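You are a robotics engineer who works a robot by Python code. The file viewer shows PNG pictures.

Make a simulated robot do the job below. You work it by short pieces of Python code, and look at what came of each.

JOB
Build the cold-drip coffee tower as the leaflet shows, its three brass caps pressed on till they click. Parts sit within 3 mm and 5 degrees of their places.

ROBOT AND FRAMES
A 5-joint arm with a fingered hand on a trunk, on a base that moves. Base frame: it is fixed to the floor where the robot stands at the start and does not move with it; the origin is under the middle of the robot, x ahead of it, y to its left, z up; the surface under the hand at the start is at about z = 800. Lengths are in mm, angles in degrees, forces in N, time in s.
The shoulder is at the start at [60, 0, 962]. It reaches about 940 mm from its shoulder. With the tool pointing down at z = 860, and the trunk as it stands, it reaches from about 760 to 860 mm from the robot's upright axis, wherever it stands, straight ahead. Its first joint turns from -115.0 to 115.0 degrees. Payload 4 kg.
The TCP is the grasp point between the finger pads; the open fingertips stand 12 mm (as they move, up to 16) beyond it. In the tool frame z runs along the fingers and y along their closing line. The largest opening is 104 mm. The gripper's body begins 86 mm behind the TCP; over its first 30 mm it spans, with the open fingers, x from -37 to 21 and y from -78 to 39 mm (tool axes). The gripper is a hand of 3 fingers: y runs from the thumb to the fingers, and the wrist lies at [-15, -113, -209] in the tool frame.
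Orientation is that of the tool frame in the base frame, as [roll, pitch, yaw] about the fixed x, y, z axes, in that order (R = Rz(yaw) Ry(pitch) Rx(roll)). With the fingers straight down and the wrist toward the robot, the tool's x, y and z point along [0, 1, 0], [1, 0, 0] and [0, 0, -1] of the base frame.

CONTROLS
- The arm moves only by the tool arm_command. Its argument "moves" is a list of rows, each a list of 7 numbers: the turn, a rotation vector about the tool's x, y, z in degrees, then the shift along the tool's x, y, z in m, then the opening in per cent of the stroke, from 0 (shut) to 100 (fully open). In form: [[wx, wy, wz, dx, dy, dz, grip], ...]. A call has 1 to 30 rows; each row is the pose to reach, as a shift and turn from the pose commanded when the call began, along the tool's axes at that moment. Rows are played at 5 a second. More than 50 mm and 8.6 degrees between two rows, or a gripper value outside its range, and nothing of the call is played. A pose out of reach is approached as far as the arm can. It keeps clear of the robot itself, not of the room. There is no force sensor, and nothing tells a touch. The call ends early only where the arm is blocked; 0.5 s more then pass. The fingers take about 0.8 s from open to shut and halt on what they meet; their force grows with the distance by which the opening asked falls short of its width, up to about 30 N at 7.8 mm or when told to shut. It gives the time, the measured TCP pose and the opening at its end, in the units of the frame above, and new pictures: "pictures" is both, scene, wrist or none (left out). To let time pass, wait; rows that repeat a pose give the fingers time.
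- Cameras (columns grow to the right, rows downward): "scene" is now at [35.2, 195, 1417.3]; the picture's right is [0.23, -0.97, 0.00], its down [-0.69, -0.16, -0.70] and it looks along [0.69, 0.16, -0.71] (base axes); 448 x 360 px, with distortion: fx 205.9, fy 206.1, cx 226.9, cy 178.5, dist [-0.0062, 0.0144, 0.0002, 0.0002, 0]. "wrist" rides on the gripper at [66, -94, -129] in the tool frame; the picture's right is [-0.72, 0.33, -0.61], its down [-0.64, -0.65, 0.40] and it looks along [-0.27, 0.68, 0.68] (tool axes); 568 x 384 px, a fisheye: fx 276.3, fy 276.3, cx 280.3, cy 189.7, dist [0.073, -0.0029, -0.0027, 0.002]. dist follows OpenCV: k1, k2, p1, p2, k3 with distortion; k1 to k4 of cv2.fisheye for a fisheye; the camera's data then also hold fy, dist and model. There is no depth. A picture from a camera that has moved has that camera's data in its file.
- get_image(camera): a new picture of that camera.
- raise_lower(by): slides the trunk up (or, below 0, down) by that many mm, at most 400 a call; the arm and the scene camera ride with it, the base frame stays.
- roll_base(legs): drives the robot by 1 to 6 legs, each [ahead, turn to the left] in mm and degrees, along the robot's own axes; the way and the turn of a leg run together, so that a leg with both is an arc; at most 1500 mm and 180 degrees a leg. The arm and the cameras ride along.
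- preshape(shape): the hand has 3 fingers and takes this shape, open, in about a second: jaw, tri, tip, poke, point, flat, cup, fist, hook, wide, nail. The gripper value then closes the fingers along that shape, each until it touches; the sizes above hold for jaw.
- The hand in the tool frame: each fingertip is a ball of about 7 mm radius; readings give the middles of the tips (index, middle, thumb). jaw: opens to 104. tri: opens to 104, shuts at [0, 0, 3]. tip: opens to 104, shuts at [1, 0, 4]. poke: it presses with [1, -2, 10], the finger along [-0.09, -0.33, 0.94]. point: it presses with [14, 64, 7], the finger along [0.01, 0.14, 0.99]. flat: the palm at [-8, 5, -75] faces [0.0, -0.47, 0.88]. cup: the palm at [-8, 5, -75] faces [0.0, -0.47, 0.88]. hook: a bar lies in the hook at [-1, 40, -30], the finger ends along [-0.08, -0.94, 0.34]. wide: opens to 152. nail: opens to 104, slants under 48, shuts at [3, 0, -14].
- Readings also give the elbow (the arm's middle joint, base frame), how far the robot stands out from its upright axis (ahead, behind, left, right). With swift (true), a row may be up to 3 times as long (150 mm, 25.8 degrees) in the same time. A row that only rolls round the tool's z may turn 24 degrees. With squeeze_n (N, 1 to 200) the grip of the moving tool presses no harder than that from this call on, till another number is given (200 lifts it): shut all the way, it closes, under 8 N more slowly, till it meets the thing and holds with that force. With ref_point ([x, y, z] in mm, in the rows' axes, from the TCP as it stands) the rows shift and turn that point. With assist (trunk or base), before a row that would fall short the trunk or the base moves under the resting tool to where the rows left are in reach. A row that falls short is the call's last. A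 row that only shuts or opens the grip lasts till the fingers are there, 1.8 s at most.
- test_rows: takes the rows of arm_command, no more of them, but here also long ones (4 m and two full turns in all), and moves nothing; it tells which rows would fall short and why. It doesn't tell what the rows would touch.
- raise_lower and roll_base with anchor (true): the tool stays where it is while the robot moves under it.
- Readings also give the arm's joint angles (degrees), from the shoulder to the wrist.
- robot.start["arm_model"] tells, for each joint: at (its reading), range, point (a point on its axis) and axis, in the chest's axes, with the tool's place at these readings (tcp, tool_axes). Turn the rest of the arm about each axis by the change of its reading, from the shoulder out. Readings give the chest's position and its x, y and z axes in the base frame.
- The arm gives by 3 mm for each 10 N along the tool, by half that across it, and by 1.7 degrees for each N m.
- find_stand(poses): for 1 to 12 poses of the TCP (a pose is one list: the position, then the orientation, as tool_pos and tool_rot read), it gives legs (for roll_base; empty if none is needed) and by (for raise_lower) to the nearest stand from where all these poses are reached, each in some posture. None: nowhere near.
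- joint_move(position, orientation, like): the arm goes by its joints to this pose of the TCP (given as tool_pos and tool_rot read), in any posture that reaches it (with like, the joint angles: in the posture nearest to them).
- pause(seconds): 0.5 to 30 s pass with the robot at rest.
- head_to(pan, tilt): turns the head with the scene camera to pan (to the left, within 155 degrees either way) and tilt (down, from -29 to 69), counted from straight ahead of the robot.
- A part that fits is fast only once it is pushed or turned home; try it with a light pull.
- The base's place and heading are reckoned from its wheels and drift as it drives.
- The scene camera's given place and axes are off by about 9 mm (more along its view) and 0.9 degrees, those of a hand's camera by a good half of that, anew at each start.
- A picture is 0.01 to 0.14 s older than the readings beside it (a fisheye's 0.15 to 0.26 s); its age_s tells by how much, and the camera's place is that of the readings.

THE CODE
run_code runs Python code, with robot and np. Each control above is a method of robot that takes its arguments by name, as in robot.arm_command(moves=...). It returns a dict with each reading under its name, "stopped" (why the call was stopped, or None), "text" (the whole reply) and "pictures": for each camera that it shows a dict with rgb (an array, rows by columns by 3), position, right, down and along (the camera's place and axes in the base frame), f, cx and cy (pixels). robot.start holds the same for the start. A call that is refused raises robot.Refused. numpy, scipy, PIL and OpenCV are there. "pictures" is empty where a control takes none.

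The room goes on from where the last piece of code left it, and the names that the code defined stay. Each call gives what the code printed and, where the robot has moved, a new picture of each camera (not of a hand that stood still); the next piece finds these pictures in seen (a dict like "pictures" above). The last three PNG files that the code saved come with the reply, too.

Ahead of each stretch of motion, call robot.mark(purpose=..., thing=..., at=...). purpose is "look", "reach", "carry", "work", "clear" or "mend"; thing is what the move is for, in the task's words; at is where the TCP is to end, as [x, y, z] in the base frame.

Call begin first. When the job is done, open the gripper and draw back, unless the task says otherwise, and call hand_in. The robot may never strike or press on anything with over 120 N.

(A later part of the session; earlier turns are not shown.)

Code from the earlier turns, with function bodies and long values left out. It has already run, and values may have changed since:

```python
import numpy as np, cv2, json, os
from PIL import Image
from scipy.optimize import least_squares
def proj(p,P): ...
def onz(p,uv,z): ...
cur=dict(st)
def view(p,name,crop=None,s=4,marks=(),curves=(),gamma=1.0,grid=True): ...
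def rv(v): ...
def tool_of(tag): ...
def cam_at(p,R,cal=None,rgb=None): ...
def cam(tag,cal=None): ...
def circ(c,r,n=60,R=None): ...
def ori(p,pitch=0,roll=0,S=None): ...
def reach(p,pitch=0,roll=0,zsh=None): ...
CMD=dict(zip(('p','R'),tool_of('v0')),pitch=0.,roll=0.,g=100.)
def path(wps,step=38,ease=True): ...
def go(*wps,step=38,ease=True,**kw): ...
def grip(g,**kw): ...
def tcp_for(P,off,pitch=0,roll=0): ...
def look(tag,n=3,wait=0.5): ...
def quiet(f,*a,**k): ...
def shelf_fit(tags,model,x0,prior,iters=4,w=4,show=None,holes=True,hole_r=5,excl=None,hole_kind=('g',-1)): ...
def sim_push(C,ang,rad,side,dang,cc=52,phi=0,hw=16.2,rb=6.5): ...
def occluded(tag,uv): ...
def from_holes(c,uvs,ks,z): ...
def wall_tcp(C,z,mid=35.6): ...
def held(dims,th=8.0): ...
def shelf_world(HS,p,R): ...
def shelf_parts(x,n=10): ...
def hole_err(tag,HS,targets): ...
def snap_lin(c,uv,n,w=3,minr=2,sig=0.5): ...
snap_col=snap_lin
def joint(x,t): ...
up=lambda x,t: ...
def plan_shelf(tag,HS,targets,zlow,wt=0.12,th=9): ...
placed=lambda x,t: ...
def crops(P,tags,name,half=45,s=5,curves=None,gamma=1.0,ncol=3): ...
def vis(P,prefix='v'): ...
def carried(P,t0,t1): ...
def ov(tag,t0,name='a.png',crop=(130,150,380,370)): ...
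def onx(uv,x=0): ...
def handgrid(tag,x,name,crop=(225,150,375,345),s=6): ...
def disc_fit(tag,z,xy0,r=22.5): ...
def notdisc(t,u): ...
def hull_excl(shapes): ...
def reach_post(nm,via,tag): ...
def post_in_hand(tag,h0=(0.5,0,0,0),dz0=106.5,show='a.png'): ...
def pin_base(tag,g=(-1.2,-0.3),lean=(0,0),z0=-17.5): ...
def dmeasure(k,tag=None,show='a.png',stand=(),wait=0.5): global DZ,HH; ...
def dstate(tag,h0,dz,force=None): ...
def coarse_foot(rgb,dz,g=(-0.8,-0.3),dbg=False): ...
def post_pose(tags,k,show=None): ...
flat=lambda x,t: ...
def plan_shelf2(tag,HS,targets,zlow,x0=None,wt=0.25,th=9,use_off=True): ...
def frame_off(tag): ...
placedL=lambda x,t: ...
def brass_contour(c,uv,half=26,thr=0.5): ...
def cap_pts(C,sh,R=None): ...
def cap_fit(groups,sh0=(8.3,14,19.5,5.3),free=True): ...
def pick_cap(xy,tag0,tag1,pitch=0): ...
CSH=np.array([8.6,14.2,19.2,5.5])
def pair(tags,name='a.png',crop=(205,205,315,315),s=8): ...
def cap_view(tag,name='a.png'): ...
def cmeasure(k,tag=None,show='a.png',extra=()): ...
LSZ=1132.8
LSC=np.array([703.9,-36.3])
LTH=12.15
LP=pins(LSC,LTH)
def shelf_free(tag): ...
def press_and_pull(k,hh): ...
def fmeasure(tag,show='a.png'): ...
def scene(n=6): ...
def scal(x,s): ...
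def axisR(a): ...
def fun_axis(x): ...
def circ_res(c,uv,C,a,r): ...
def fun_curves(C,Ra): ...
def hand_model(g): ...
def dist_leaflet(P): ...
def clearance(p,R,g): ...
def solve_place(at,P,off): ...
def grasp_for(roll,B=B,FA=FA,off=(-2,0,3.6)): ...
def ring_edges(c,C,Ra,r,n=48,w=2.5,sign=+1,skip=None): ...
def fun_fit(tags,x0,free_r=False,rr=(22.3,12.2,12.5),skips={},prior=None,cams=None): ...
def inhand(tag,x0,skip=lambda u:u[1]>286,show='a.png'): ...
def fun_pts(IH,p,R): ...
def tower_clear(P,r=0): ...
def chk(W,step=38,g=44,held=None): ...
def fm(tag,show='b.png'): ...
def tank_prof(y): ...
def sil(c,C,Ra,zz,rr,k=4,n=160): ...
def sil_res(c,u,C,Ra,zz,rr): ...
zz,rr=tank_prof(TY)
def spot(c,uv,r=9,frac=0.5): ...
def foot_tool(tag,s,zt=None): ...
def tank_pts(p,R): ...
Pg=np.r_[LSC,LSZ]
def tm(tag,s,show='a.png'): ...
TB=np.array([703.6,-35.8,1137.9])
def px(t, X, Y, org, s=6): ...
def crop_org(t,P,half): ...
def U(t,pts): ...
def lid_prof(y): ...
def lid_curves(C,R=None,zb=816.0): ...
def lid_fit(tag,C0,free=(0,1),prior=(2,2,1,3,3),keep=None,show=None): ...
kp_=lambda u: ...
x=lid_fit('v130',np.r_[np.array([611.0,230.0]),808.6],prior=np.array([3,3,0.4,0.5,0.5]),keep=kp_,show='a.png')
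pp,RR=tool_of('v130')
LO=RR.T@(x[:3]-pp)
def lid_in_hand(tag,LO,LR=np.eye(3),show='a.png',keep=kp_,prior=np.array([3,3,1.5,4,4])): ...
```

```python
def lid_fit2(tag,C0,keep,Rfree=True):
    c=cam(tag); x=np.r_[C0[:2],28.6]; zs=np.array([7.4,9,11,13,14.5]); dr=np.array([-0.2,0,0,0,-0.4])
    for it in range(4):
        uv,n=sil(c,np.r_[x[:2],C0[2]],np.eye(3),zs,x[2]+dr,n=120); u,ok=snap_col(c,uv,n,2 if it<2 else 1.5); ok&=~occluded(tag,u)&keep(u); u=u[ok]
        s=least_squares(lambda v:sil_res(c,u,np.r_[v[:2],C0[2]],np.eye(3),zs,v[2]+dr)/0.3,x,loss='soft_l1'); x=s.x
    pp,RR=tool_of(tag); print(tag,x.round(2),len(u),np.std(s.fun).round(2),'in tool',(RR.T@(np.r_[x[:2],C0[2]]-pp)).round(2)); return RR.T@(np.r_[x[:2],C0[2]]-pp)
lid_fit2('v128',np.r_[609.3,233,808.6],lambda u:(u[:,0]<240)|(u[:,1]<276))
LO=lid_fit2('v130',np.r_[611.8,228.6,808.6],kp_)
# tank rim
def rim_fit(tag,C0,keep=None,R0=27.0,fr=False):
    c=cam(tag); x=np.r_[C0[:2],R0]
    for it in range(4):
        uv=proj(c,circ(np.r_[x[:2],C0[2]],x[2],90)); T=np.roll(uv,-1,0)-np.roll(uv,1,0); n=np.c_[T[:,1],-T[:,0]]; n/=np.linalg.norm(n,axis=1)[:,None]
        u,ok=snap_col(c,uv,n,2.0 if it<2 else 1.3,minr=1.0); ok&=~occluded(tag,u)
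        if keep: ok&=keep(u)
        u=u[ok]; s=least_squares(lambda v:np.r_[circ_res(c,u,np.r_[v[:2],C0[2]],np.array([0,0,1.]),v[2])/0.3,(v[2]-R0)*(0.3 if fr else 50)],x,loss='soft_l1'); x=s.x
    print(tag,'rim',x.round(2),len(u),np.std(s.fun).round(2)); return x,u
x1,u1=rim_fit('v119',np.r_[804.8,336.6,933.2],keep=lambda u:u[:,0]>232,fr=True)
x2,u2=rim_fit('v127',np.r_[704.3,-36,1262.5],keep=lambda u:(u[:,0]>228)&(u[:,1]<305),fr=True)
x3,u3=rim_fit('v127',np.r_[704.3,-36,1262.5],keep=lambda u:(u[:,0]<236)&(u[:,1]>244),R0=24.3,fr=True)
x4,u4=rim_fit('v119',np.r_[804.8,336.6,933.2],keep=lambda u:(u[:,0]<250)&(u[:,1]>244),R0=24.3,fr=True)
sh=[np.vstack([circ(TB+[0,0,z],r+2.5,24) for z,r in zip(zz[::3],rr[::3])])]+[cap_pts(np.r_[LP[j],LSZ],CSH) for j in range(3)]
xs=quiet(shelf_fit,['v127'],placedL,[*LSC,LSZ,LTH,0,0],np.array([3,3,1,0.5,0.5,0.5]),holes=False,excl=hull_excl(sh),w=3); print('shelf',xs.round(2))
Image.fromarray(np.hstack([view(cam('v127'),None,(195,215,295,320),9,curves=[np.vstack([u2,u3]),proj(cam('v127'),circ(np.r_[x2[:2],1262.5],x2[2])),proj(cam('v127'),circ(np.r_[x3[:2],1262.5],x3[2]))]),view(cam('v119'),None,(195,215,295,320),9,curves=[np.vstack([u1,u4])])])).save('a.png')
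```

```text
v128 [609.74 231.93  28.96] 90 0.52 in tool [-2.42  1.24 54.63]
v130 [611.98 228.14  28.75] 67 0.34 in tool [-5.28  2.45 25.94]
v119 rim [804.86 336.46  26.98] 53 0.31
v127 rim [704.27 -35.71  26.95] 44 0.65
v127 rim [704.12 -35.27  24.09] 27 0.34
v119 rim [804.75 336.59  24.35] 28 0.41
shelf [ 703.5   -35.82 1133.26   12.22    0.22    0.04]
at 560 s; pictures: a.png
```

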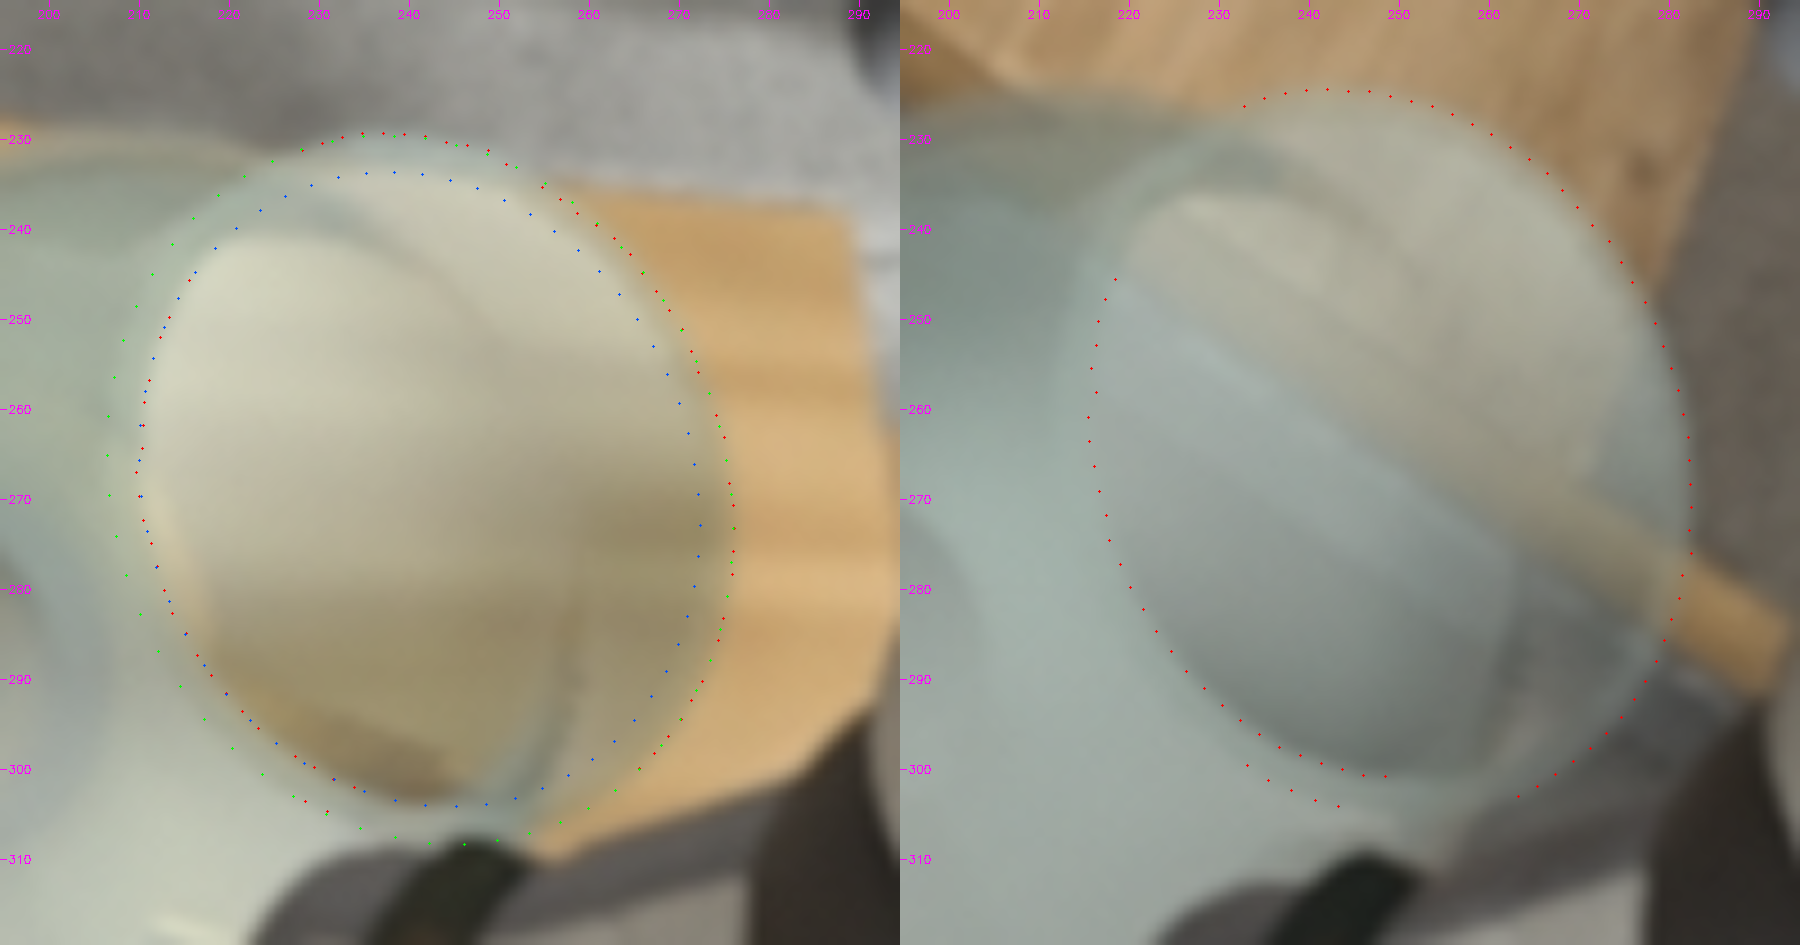

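```python
RIM=np.array([704.2,-35.5,1262.5])
ph=tcp_for(RIM+[0,0,20],LO,0,0)
W=[dict(p=CMD['p']+[0,0,70]),dict(p=[628,205,1130]),dict(p=[668,105,1318]),dict(p=ph+[-3,14,12]),dict(p=ph)]
def lid_pts(p,R): b=p+R@LO; return np.vstack([circ(b,24,24),circ(b+[0,0,8],29,24),circ(b+[0,0,15],29,24)])
def tank_clear(P,r=0): return (np.hypot(np.maximum(0,np.linalg.norm(P[:,:2]-TB[:2],axis=1)-np.where(P[:,2]>1245,27,43)),np.maximum(0,P[:,2]-1263))-r).min().round()
for x in path(W,30)[::2]:
    R=ori(x[:3]); H=hand_model(15); print(x[:3].round(),'tower',tower_clear(lid_pts(x[:3],R)),'tank',tank_clear(lid_pts(x[:3],R)),tank_clear(x[:3]+H[:,:3]@R.T,H[:,3]),reach(x[:3]).round())
go(*W,step=28,sync=0.15)
c=look('v132'); print(cur['finger_gap'],cur['fingertips'])
pp,RR=tool_of('v132')
view(c,'a.png',(110,190,320,384),6,gamma=0.8,curves=[proj(c,circ(RIM,24.3)),proj(c,circ(RIM,27)),proj(c,circ(Pg,43.8)),proj(c,circ(pp+RR@LO+[0,0,7.4],28.6))],marks=[proj(c,TB+[0.8,-0.4,0])])
```

```text
[611. 234. 861.] tower (176.7, 163.4) tank 208.0 194.0 522.0
[611. 234. 909.] tower (176.7, 163.4) tank 208.0 194.0 498.0
[615. 228. 967.] tower (169.6, 156.1) tank 200.0 187.0 480.0
[ 619.  220. 1025.] tower (160.9, 146.9) tank 191.0 178.0 469.0
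[ 624.  212. 1082.] tower (152.1, 137.7) tank 182.0 169.0 466.0
[ 630.  200. 1139.] tower (140.1, 125.1) tank 170.0 156.0 471.0
[ 641.  173. 1190.] tower (113.5, 103.8) tank 141.0 137.0 491.0
[ 651.  146. 1240.] tower (108.1, 109.0) tank 112.0 117.0 517.0
[ 662.  119. 1291.] tower (128.1, 139.2) tank 99.0 107.0 548.0
[ 675.   79. 1319.] tower (141.7, 159.8) tank 68.0 83.0 582.0
[ 691.   23. 1320.] tower (140.7, 160.9) tank 31.0 48.0 619.0
[ 703.  -22. 1315.] tower (138.5, 156.0) tank 26.0 41.0 647.0
at [ 705.1  -29.8 1307.6] err [ 0.31 -0.09 -0.84] rot err [0.15 0.26 0.  ] gap 14.5 stop None t 565.2 chest z 1342.1
14.5 [[6.1, 10.0, 2.0], [-10.8, 16.0, 4.0], [0.4, -9.1, 1.1]]
at 566 s; pictures: scene, wrist, a.png
```

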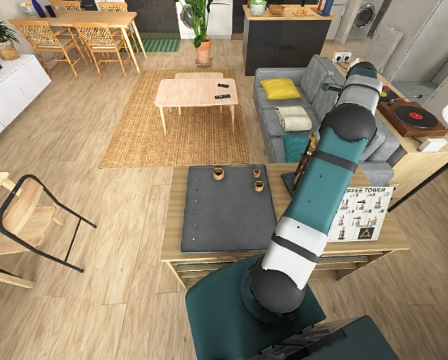

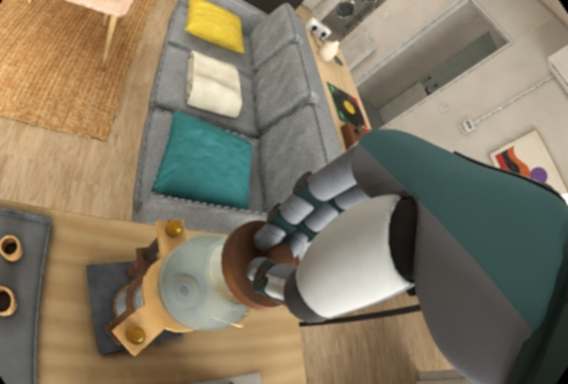

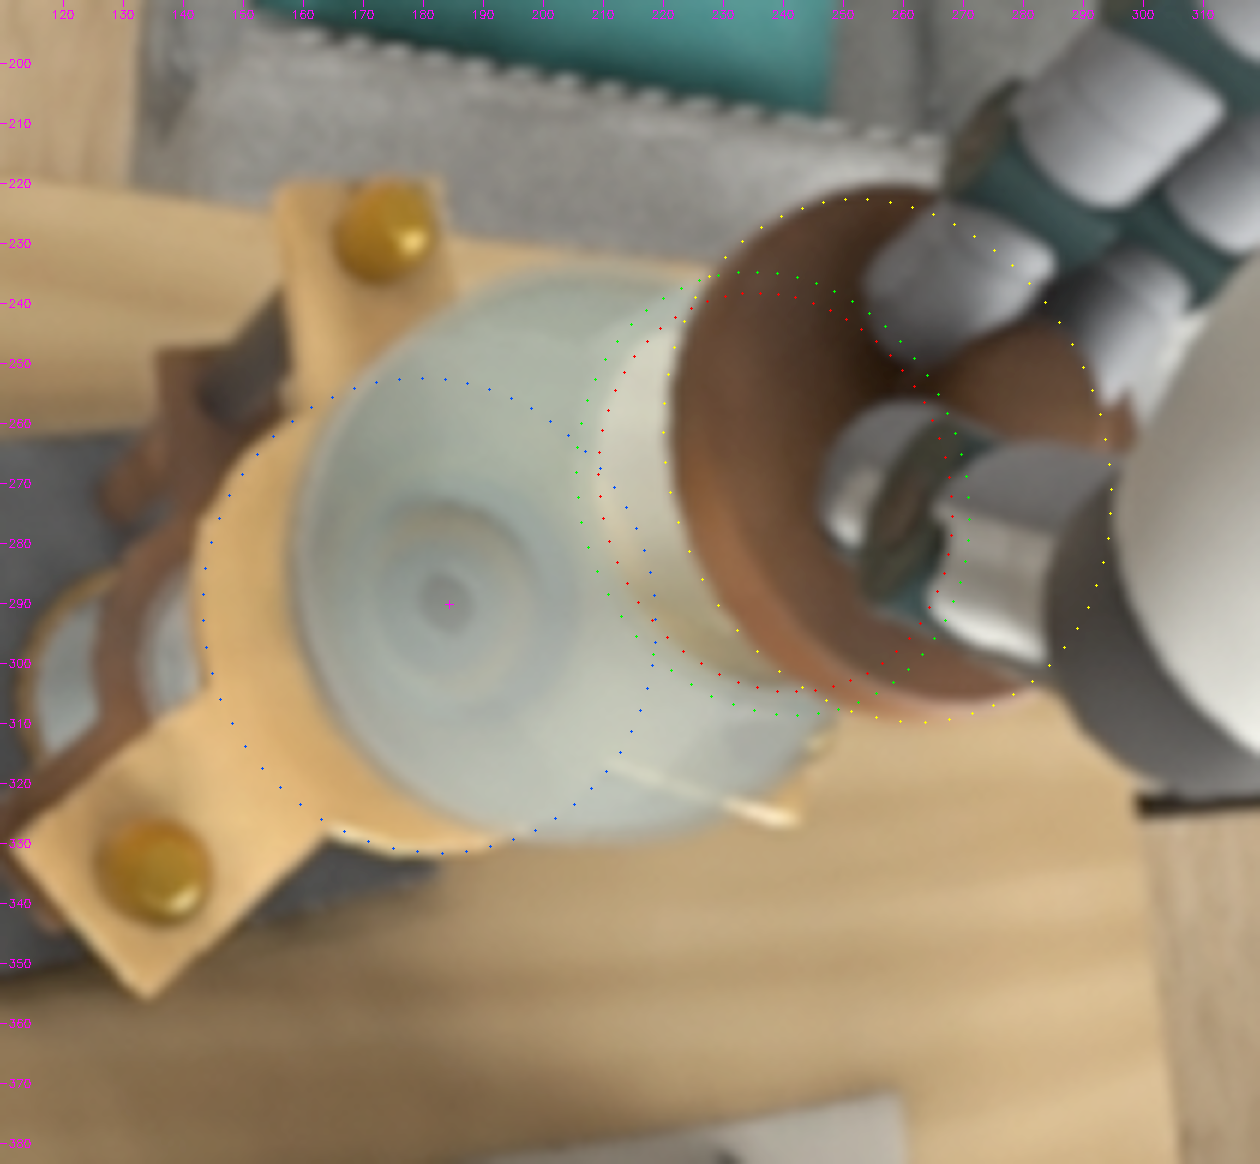

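```python
def lm(tag,show='a.png',rim=True):
    global LO
    c=cam(tag); pp,RR=tool_of(tag)
    LO=lid_fit2(tag,pp+RR@np.r_[LO[:2],25.9],kp_); b=pp+RR@LO
    sh=[np.vstack([circ(TB+[0,0,z],r+2.5,24) for z,r in zip(zz[::3],rr[::3])])]+[cap_pts(np.r_[LP[j],LSZ],CSH) for j in range(3)]
    xs=quiet(shelf_fit,[tag],placedL,[*LSC,LSZ,LTH,0,0],np.array([3,3,0.5,0.5,0.3,0.3]),holes=False,excl=hull_excl(sh),w=3)
    r0=np.r_[xs[:2]+[0.7,0.3],1262.5]; print('shelf',xs.round(2),'plug',b.round(2),'need by shelf',(r0-b).round(2))
    cv=[proj(c,circ(b+[0,0,7.4],28.6)),proj(c,circ(b+[0,0,14.5],28.3)),proj(c,circ(r0,24.2))]
    if rim:
        m=proj(c,b+[0,0,7.4])[0]; lidc=proj(c,circ(b+[0,0,7.4],30.5)).astype(np.float32)
        x3,u3=rim_fit(tag,r0,keep=lambda u:np.array([cv2.pointPolygonTest(lidc,(float(a),float(b_)),False)<0 for a,b_ in u])&(u[:,1]>247),R0=24.15); print('need by rim',(x3[:2]-b[:2]).round(2)); cv.append(u3)
    view(c,show,(195,205,315,320),9,gamma=0.7,curves=cv); return r0-b
d=lm('v132')
o,a=lid_in_hand('v132',LO,show='b.png',prior=np.array([3,3,0.3,4,4]))
```

```text
v132 [702.93 -35.27  28.69] 60 0.28 in tool [-5.66  2.45 25.9 ]
shelf [ 703.51  -35.28 1132.94   12.14    0.17   -0.02] plug [ 702.93  -35.27 1281.85] need by shelf [  1.29   0.29 -19.35]
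v132 rim [704.37 -34.79  24.15] 31 0.34
need by rim [1.45 0.48]
v132 [ 702.97  -34.25 1281.94    1.92   -0.59] 49 0.26
plug bottom in tool [-4.76  1.97 25.81] axis [-0.04  0.01 -1.  ] knob [-5.55  2.12  2.82] 14.5 [[6.1, 10.0, 2.0], [-10.8, 16.0, 4.0], [0.4, -9.1, 1.1]]
at 566 s; pictures: a.png, b.png
```

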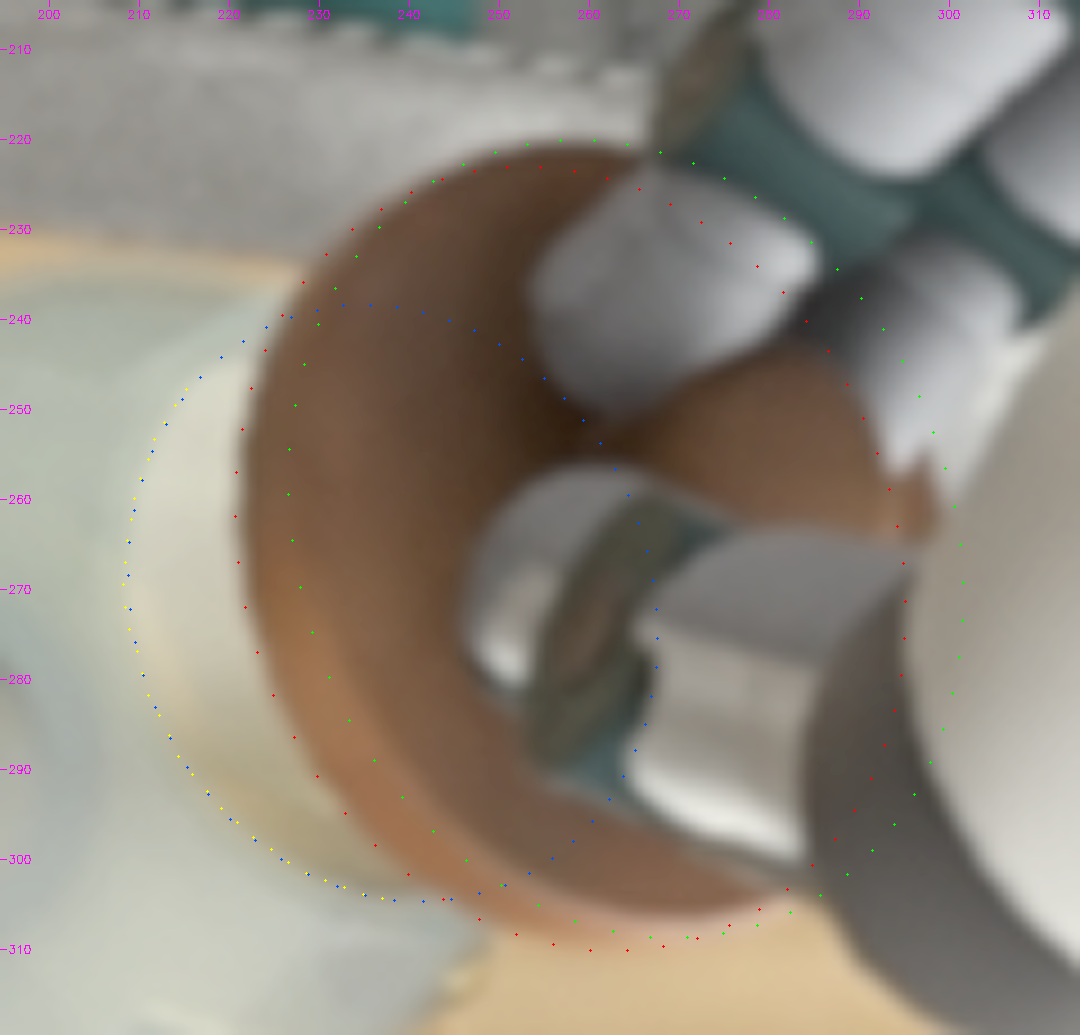

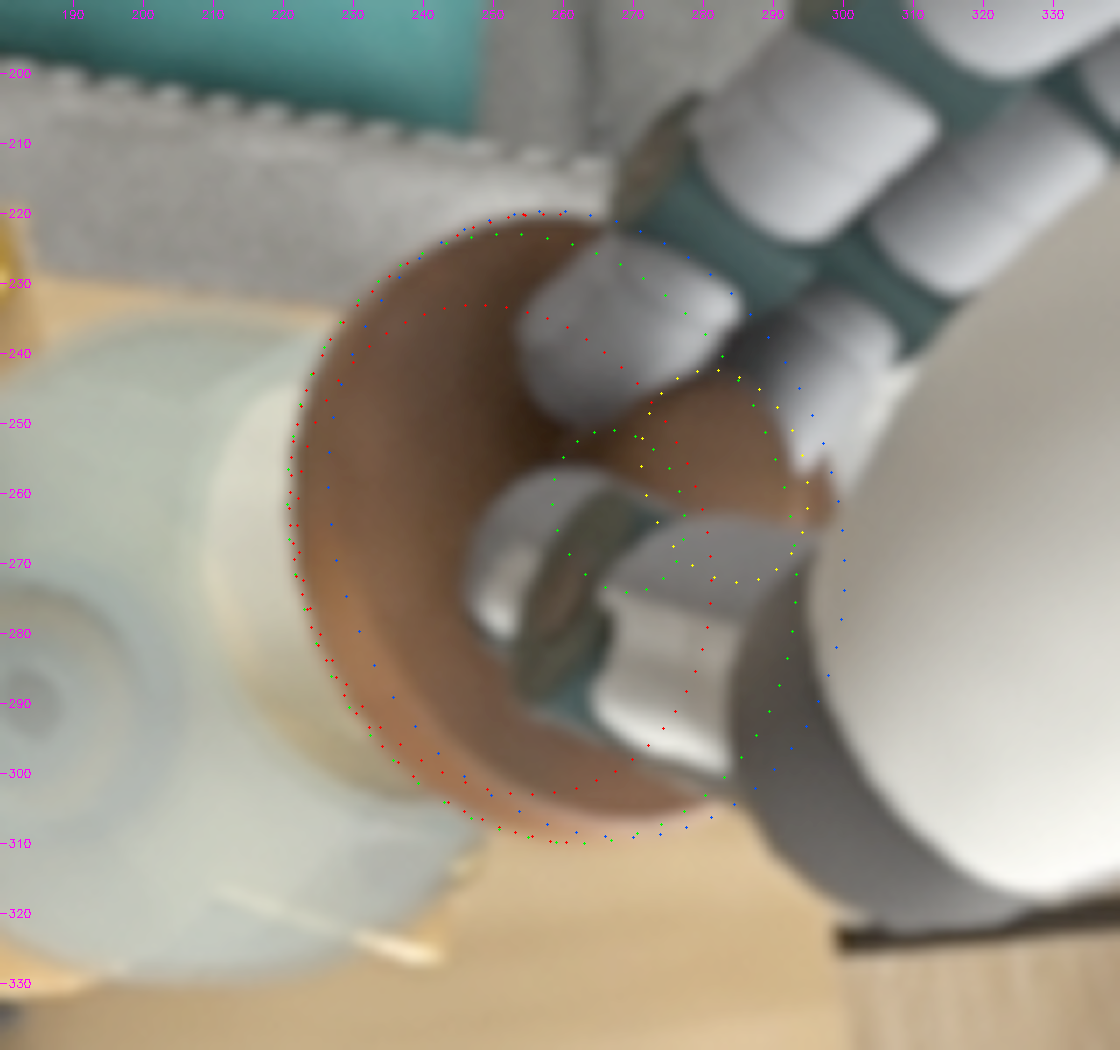

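```python
go(dict(p=CMD['p']+[1.3,0.1,-17.3]),step=9,sync=0)
c=look('v133'); print(cur['finger_gap'],cur['fingertips']); d=lm('v133',rim=False)
s8=spot(c,proj(c,TB+[0.8,-0.4,0])[0],9); print('hole',onz(c,s8[:2],1137.9))
```

```text
at [ 705.9  -29.3 1290.9] err [-0.24  0.32 -0.11] rot err [ 0.1   0.17 -0.05] gap 14.5 stop None t 566.7 chest z 1342.1
14.5 [[6.1, 10.0, 2.0], [-10.8, 16.0, 4.0], [0.4, -9.1, 1.1]]
v133 [703.91 -36.23  28.71] 58 0.34 in tool [-5.7   2.46 25.9 ]
shelf [ 703.49  -36.   1133.24   12.12    0.14   -0.07] plug [ 703.91  -36.23 1265.54] need by shelf [ 0.28  0.53 -3.04]
hole [[ 704.49  -36.44 1137.9 ]]
at 567 s; pictures: scene, wrist, a.png
```

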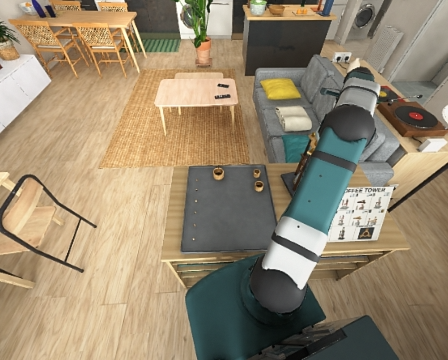

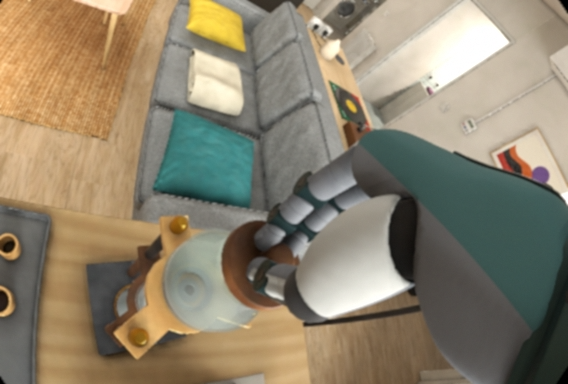

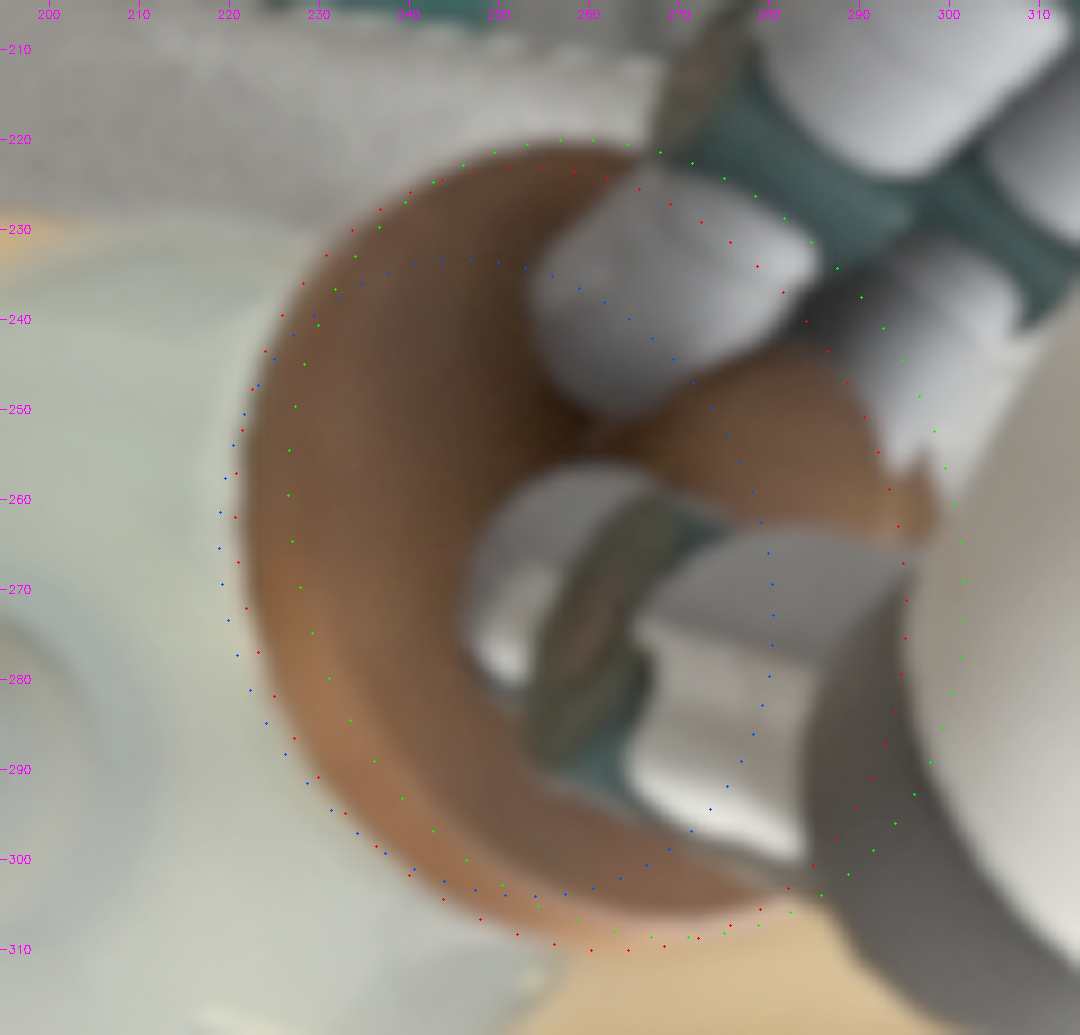

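```python
go(dict(p=CMD['p']+[0.3,0.45,-10.8]),step=3,sync=0)
c=look('v134'); print(cur['finger_gap'],cur['fingertips']); d=lm('v134',rim=False)
s8=spot(c,proj(c,TB+[0.8,-0.4,0])[0],9); print('hole',onz(c,s8[:2],1137.9))
o,a=lid_in_hand('v134',LO,show=None,prior=np.array([3,3,0.3,4,4]))
Image.fromarray(np.hstack([view(cam(t),None,(160,200,320,340),6,gamma=0.8) for t in ('v133','v134')])).save('b.png')
```

```text
at [ 705.7  -29.1 1282.2] err [-0.74  0.07  1.99] rot err [-0.14 -0.04  0.1 ] gap 14.6 stop None t 568.4 chest z 1342.2
14.6 [[6.1, 10.0, 2.0], [-10.8, 15.1, 2.5], [-0.3, -10.1, 1.9]]
v134 [704.92 -34.87  28.65] 60 0.27 in tool [-5.82  2.25 25.9 ]
shelf [ 703.64  -35.71 1133.3    12.22    0.17   -0.06] plug [ 704.92  -34.87 1256.52] need by shelf [-0.58 -0.54  5.98]
hole [[ 704.76  -36.33 1137.9 ]]
v134 [ 705.    -34.25 1256.72    0.73   -0.74] 51 0.34
plug bottom in tool [-5.24  2.   25.7 ] axis [-0.02 -0.   -1.  ] knob [-5.65  1.95  2.7 ] 14.6 [[6.1, 10.0, 2.0], [-10.8, 15.1, 2.5], [-0.3, -10.1, 1.9]]
at 569 s; pictures: scene, wrist, a.png, b.png
```

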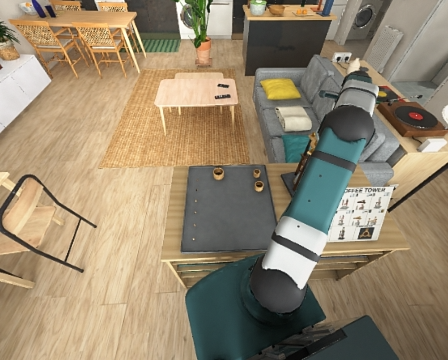

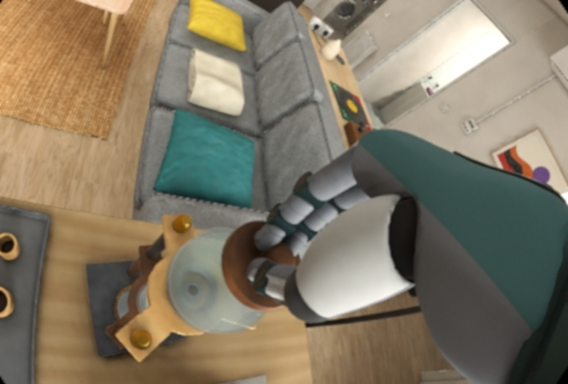

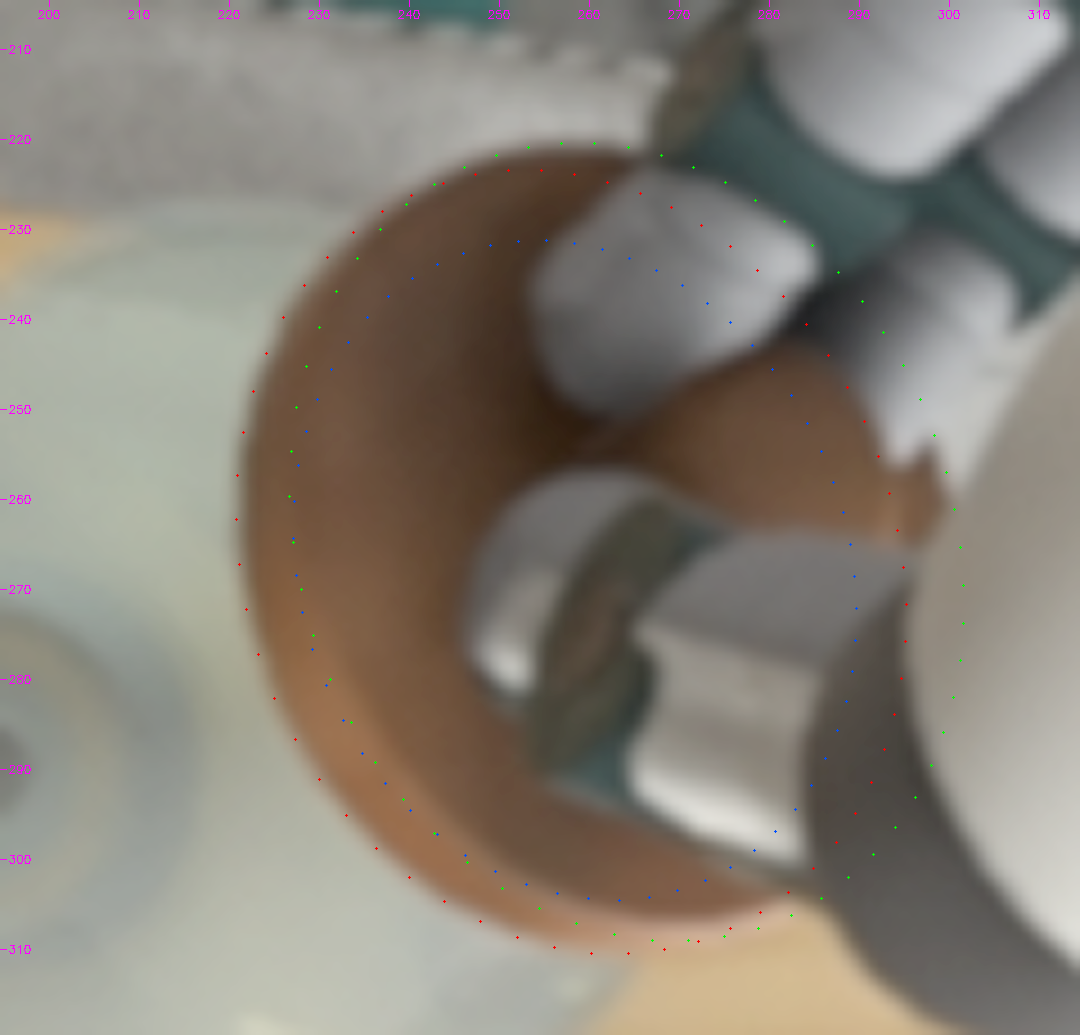

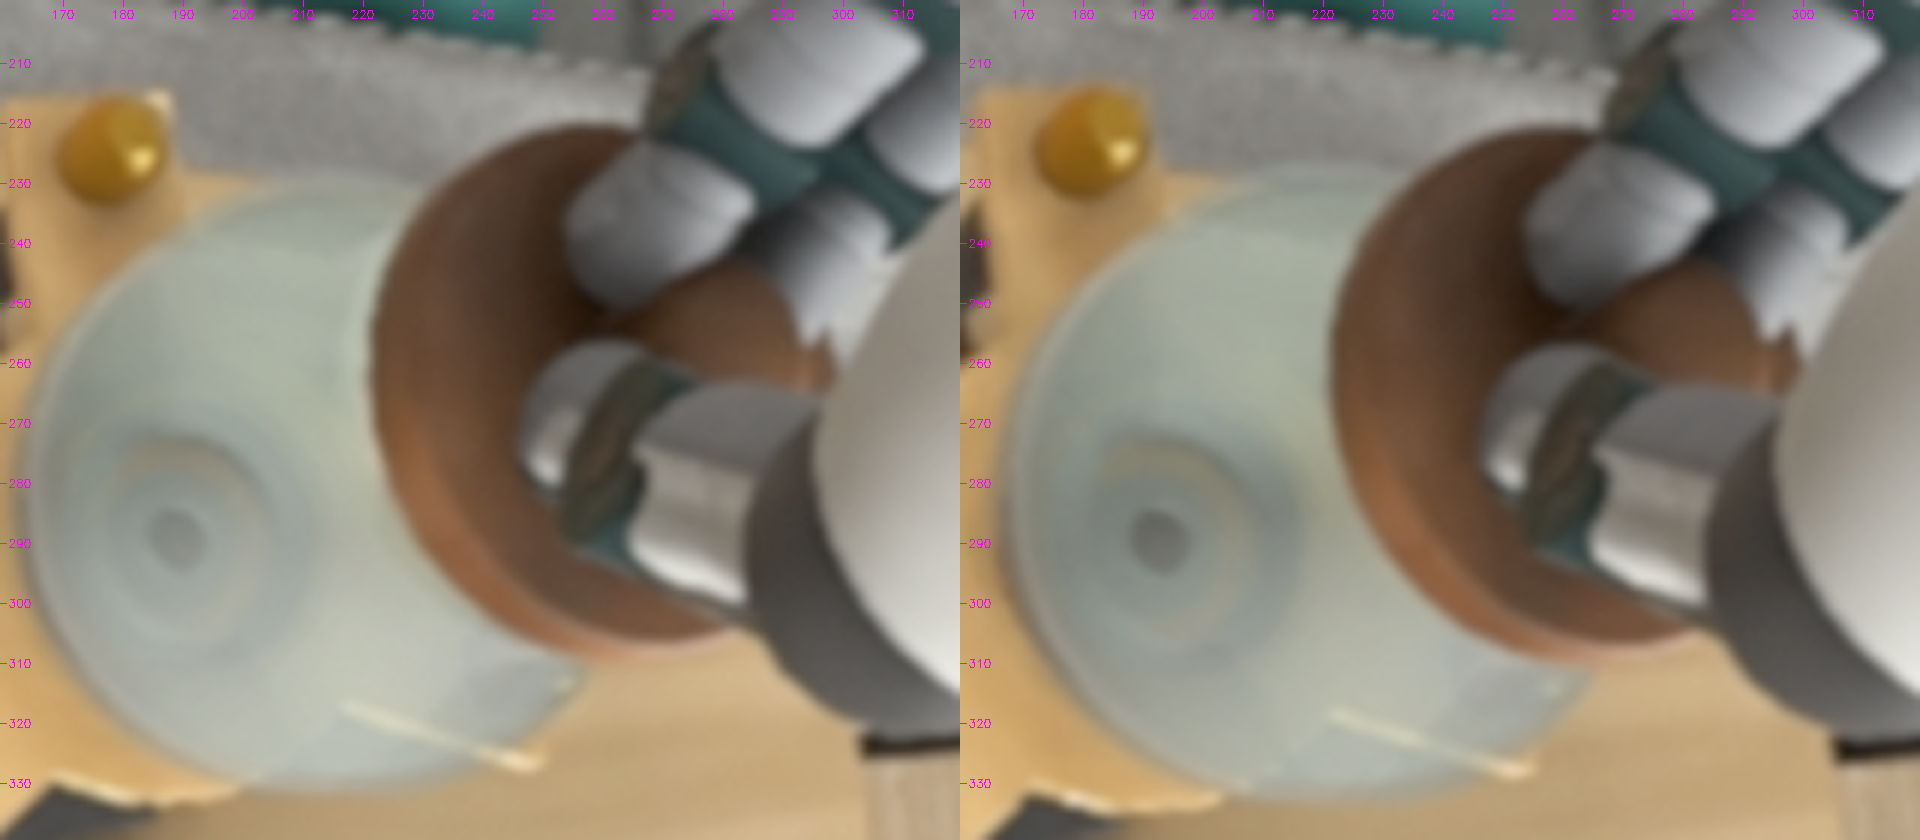

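```python
robot.mark(purpose='work',thing='wooden lid',at=[float(v) for v in CMD['p']+[0,0,-2]])
go(dict(p=CMD['p']+[0,0,-2]),step=1,ease=False,sync=0)
c=look('v135'); print(cur['finger_gap'],cur['fingertips']); d=lm('v135',rim=False)
Image.fromarray(np.hstack([view(cam(t),None,(160,200,320,340),6,gamma=0.8) for t in ('v134','v135')])).save('b.png')
```

```text
at [ 705.3  -29.1 1282.1] err [-1.14  0.07  3.89] rot err [-0.19 -0.12  0.1 ] gap 14.3 stop None t 569.6 chest z 1341.3
14.3 [[6.1, 10.0, 2.0], [-10.8, 15.1, 2.5], [-0.3, -10.1, 1.9]]
v135 [704.61 -35.02  28.73] 61 0.31 in tool [-5.91  2.34 25.9 ]
shelf [ 703.57  -35.74 1133.28   12.2     0.16   -0.06] plug [ 704.61  -35.02 1256.4 ] need by shelf [-0.34 -0.42  6.1 ]
at 570 s; pictures: scene, wrist, a.png, b.png
```

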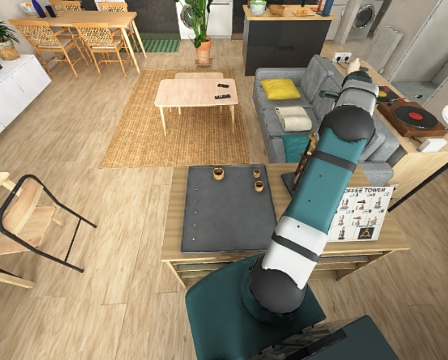

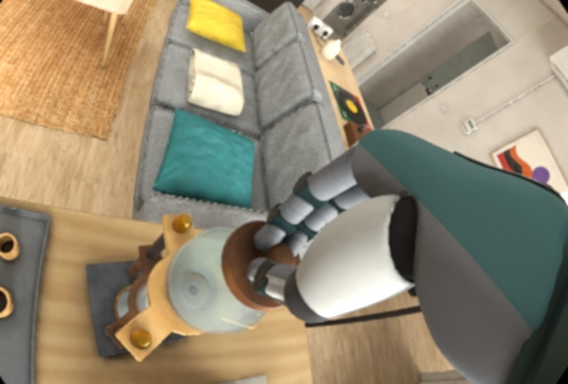

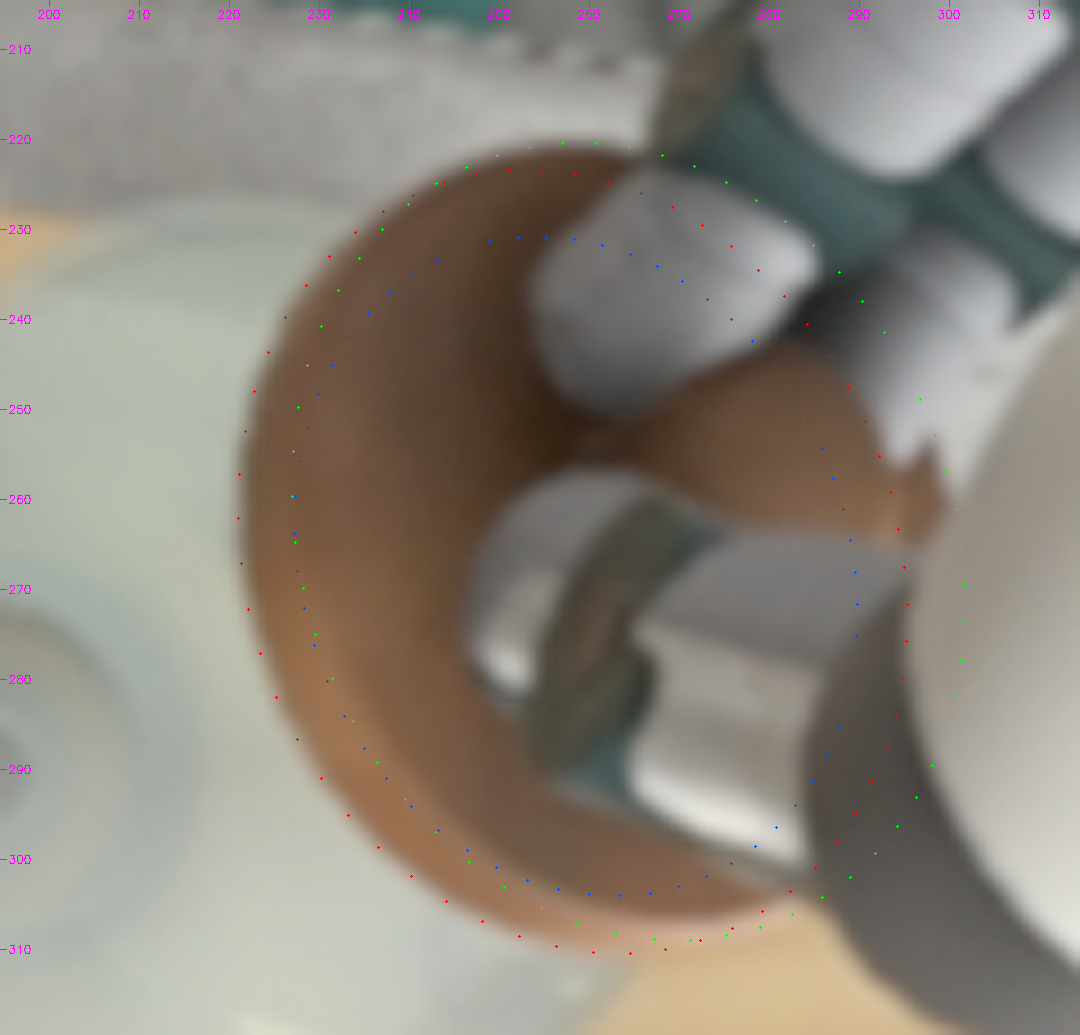

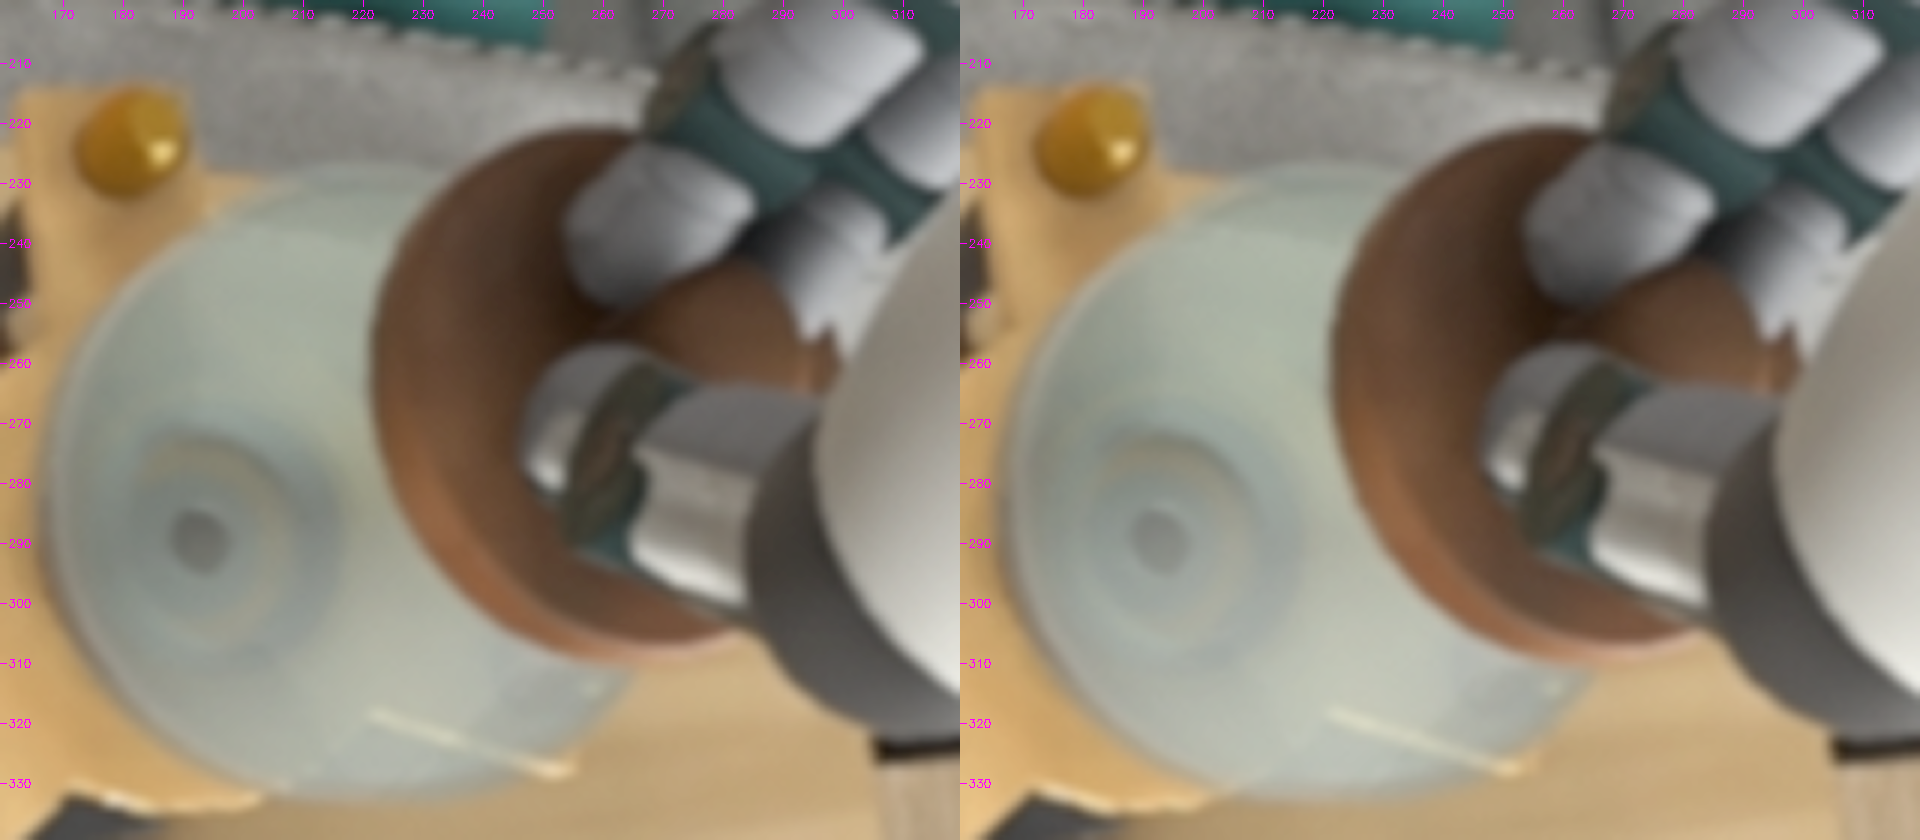

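```python
robot.mark(purpose='clear',thing='wooden lid',at=[float(v) for v in CMD['p']+[0,0,45]])
go(dict(p=CMD['p']+[-0.5,0,3.8]),step=4,ease=False,sync=0)
grip(36,squeeze_n=200)
go(dict(p=CMD['p']+[0,0,42],g=45),step=14,sync=0.3)
c=look('v136'); LIDC=np.array([704.5,-35.3,1255.4])
x=lid_fit('v136',LIDC,prior=np.array([3,3,1,4,4]),keep=lambda u:(u[:,0]<232)|(u[:,1]<278),show='a.png')
# where to draw back to, so that the whole tower shows
pts=np.vstack([circ(np.r_[LSC,z],r,12) for z,r in [(815,95),(980,85),(1133,85),(1200,45),(1290,28)]])
res=[]
for X in (400,440,480,520):
  for Y in (120,160,200,240):
    for Z in (1120,1170,1220,1270):
      for pt in (0,15,30,45):
        for ro in (0,15,30):
            p=np.array([X,Y,Z],float); rc=reach(p,pt,ro)
            if rc<300: continue
            R=ori(p,pt,ro); cc=cam_at(p,R); u=proj(cc,pts)
            if (u.min(0)<4).any() or u[:,0].max()>564 or u[:,1].max()>380: continue
            occ=occluded('v136',u).mean()
            if occ<0.03:
                H=hand_model(45); cl=(dist_leaflet(p+H[:,:3]@R.T)-H[:,3]).min()
                res.append((round(np.linalg.norm(p-CMD['p'])+3*np.hypot(pt,ro)),X,Y,Z,pt,ro,round(occ,2),round(rc),round(cl),np.ptp(u,axis=0).round()))
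for r_ in sorted(res,key=lambda r:r[0])[:25]: print(r_)
```

```text
at [ 705.   -29.9 1281.4] err [-0.94 -0.73 -0.61] rot err [ 0.05  0.09 -0.08] gap 14.2 stop None t 570.6 chest z 1340.8
gap 38.4 tips [[6.1, 25.2, 3.8], [-10.7, 25.6, 3.6], [-0.2, -25.2, 2.8]] pos [704.9, -29.6, 1281.9] [-179.9, 0.0, 59.3] None
at [ 704.7  -28.4 1324.8] err [-1.24  0.77  0.79] rot err [ 0.14  0.04 -0.08] gap 46.7 stop None t 573.4 chest z 1340.9
v136 [ 702.78  -36.27 1256.85   -0.16   -0.72] 69 0.31
(309, 440, 120, 1270, 0, 0, np.float64(0.0), 350, 194, array([199., 186.]))
(322, 440, 120, 1220, 0, 0, np.float64(0.0), 334, 144, array([220., 204.]))
(335, 480, 120, 1220, 0, 15, np.float64(0.02), 363, 140, array([197., 238.]))
(344, 400, 120, 1270, 0, 0, np.float64(0.0), 319, 202, array([188., 190.]))
(354, 440, 120, 1270, 0, 15, np.float64(0.0), 345, 192, array([162., 217.]))
(363, 400, 160, 1270, 0, 0, np.float64(0.02), 301, 209, array([191., 172.]))
(366, 480, 120, 1270, 0, 30, np.float64(0.0), 371, 186, array([130., 234.]))
at 574 s; pictures: scene, wrist, a.png
```

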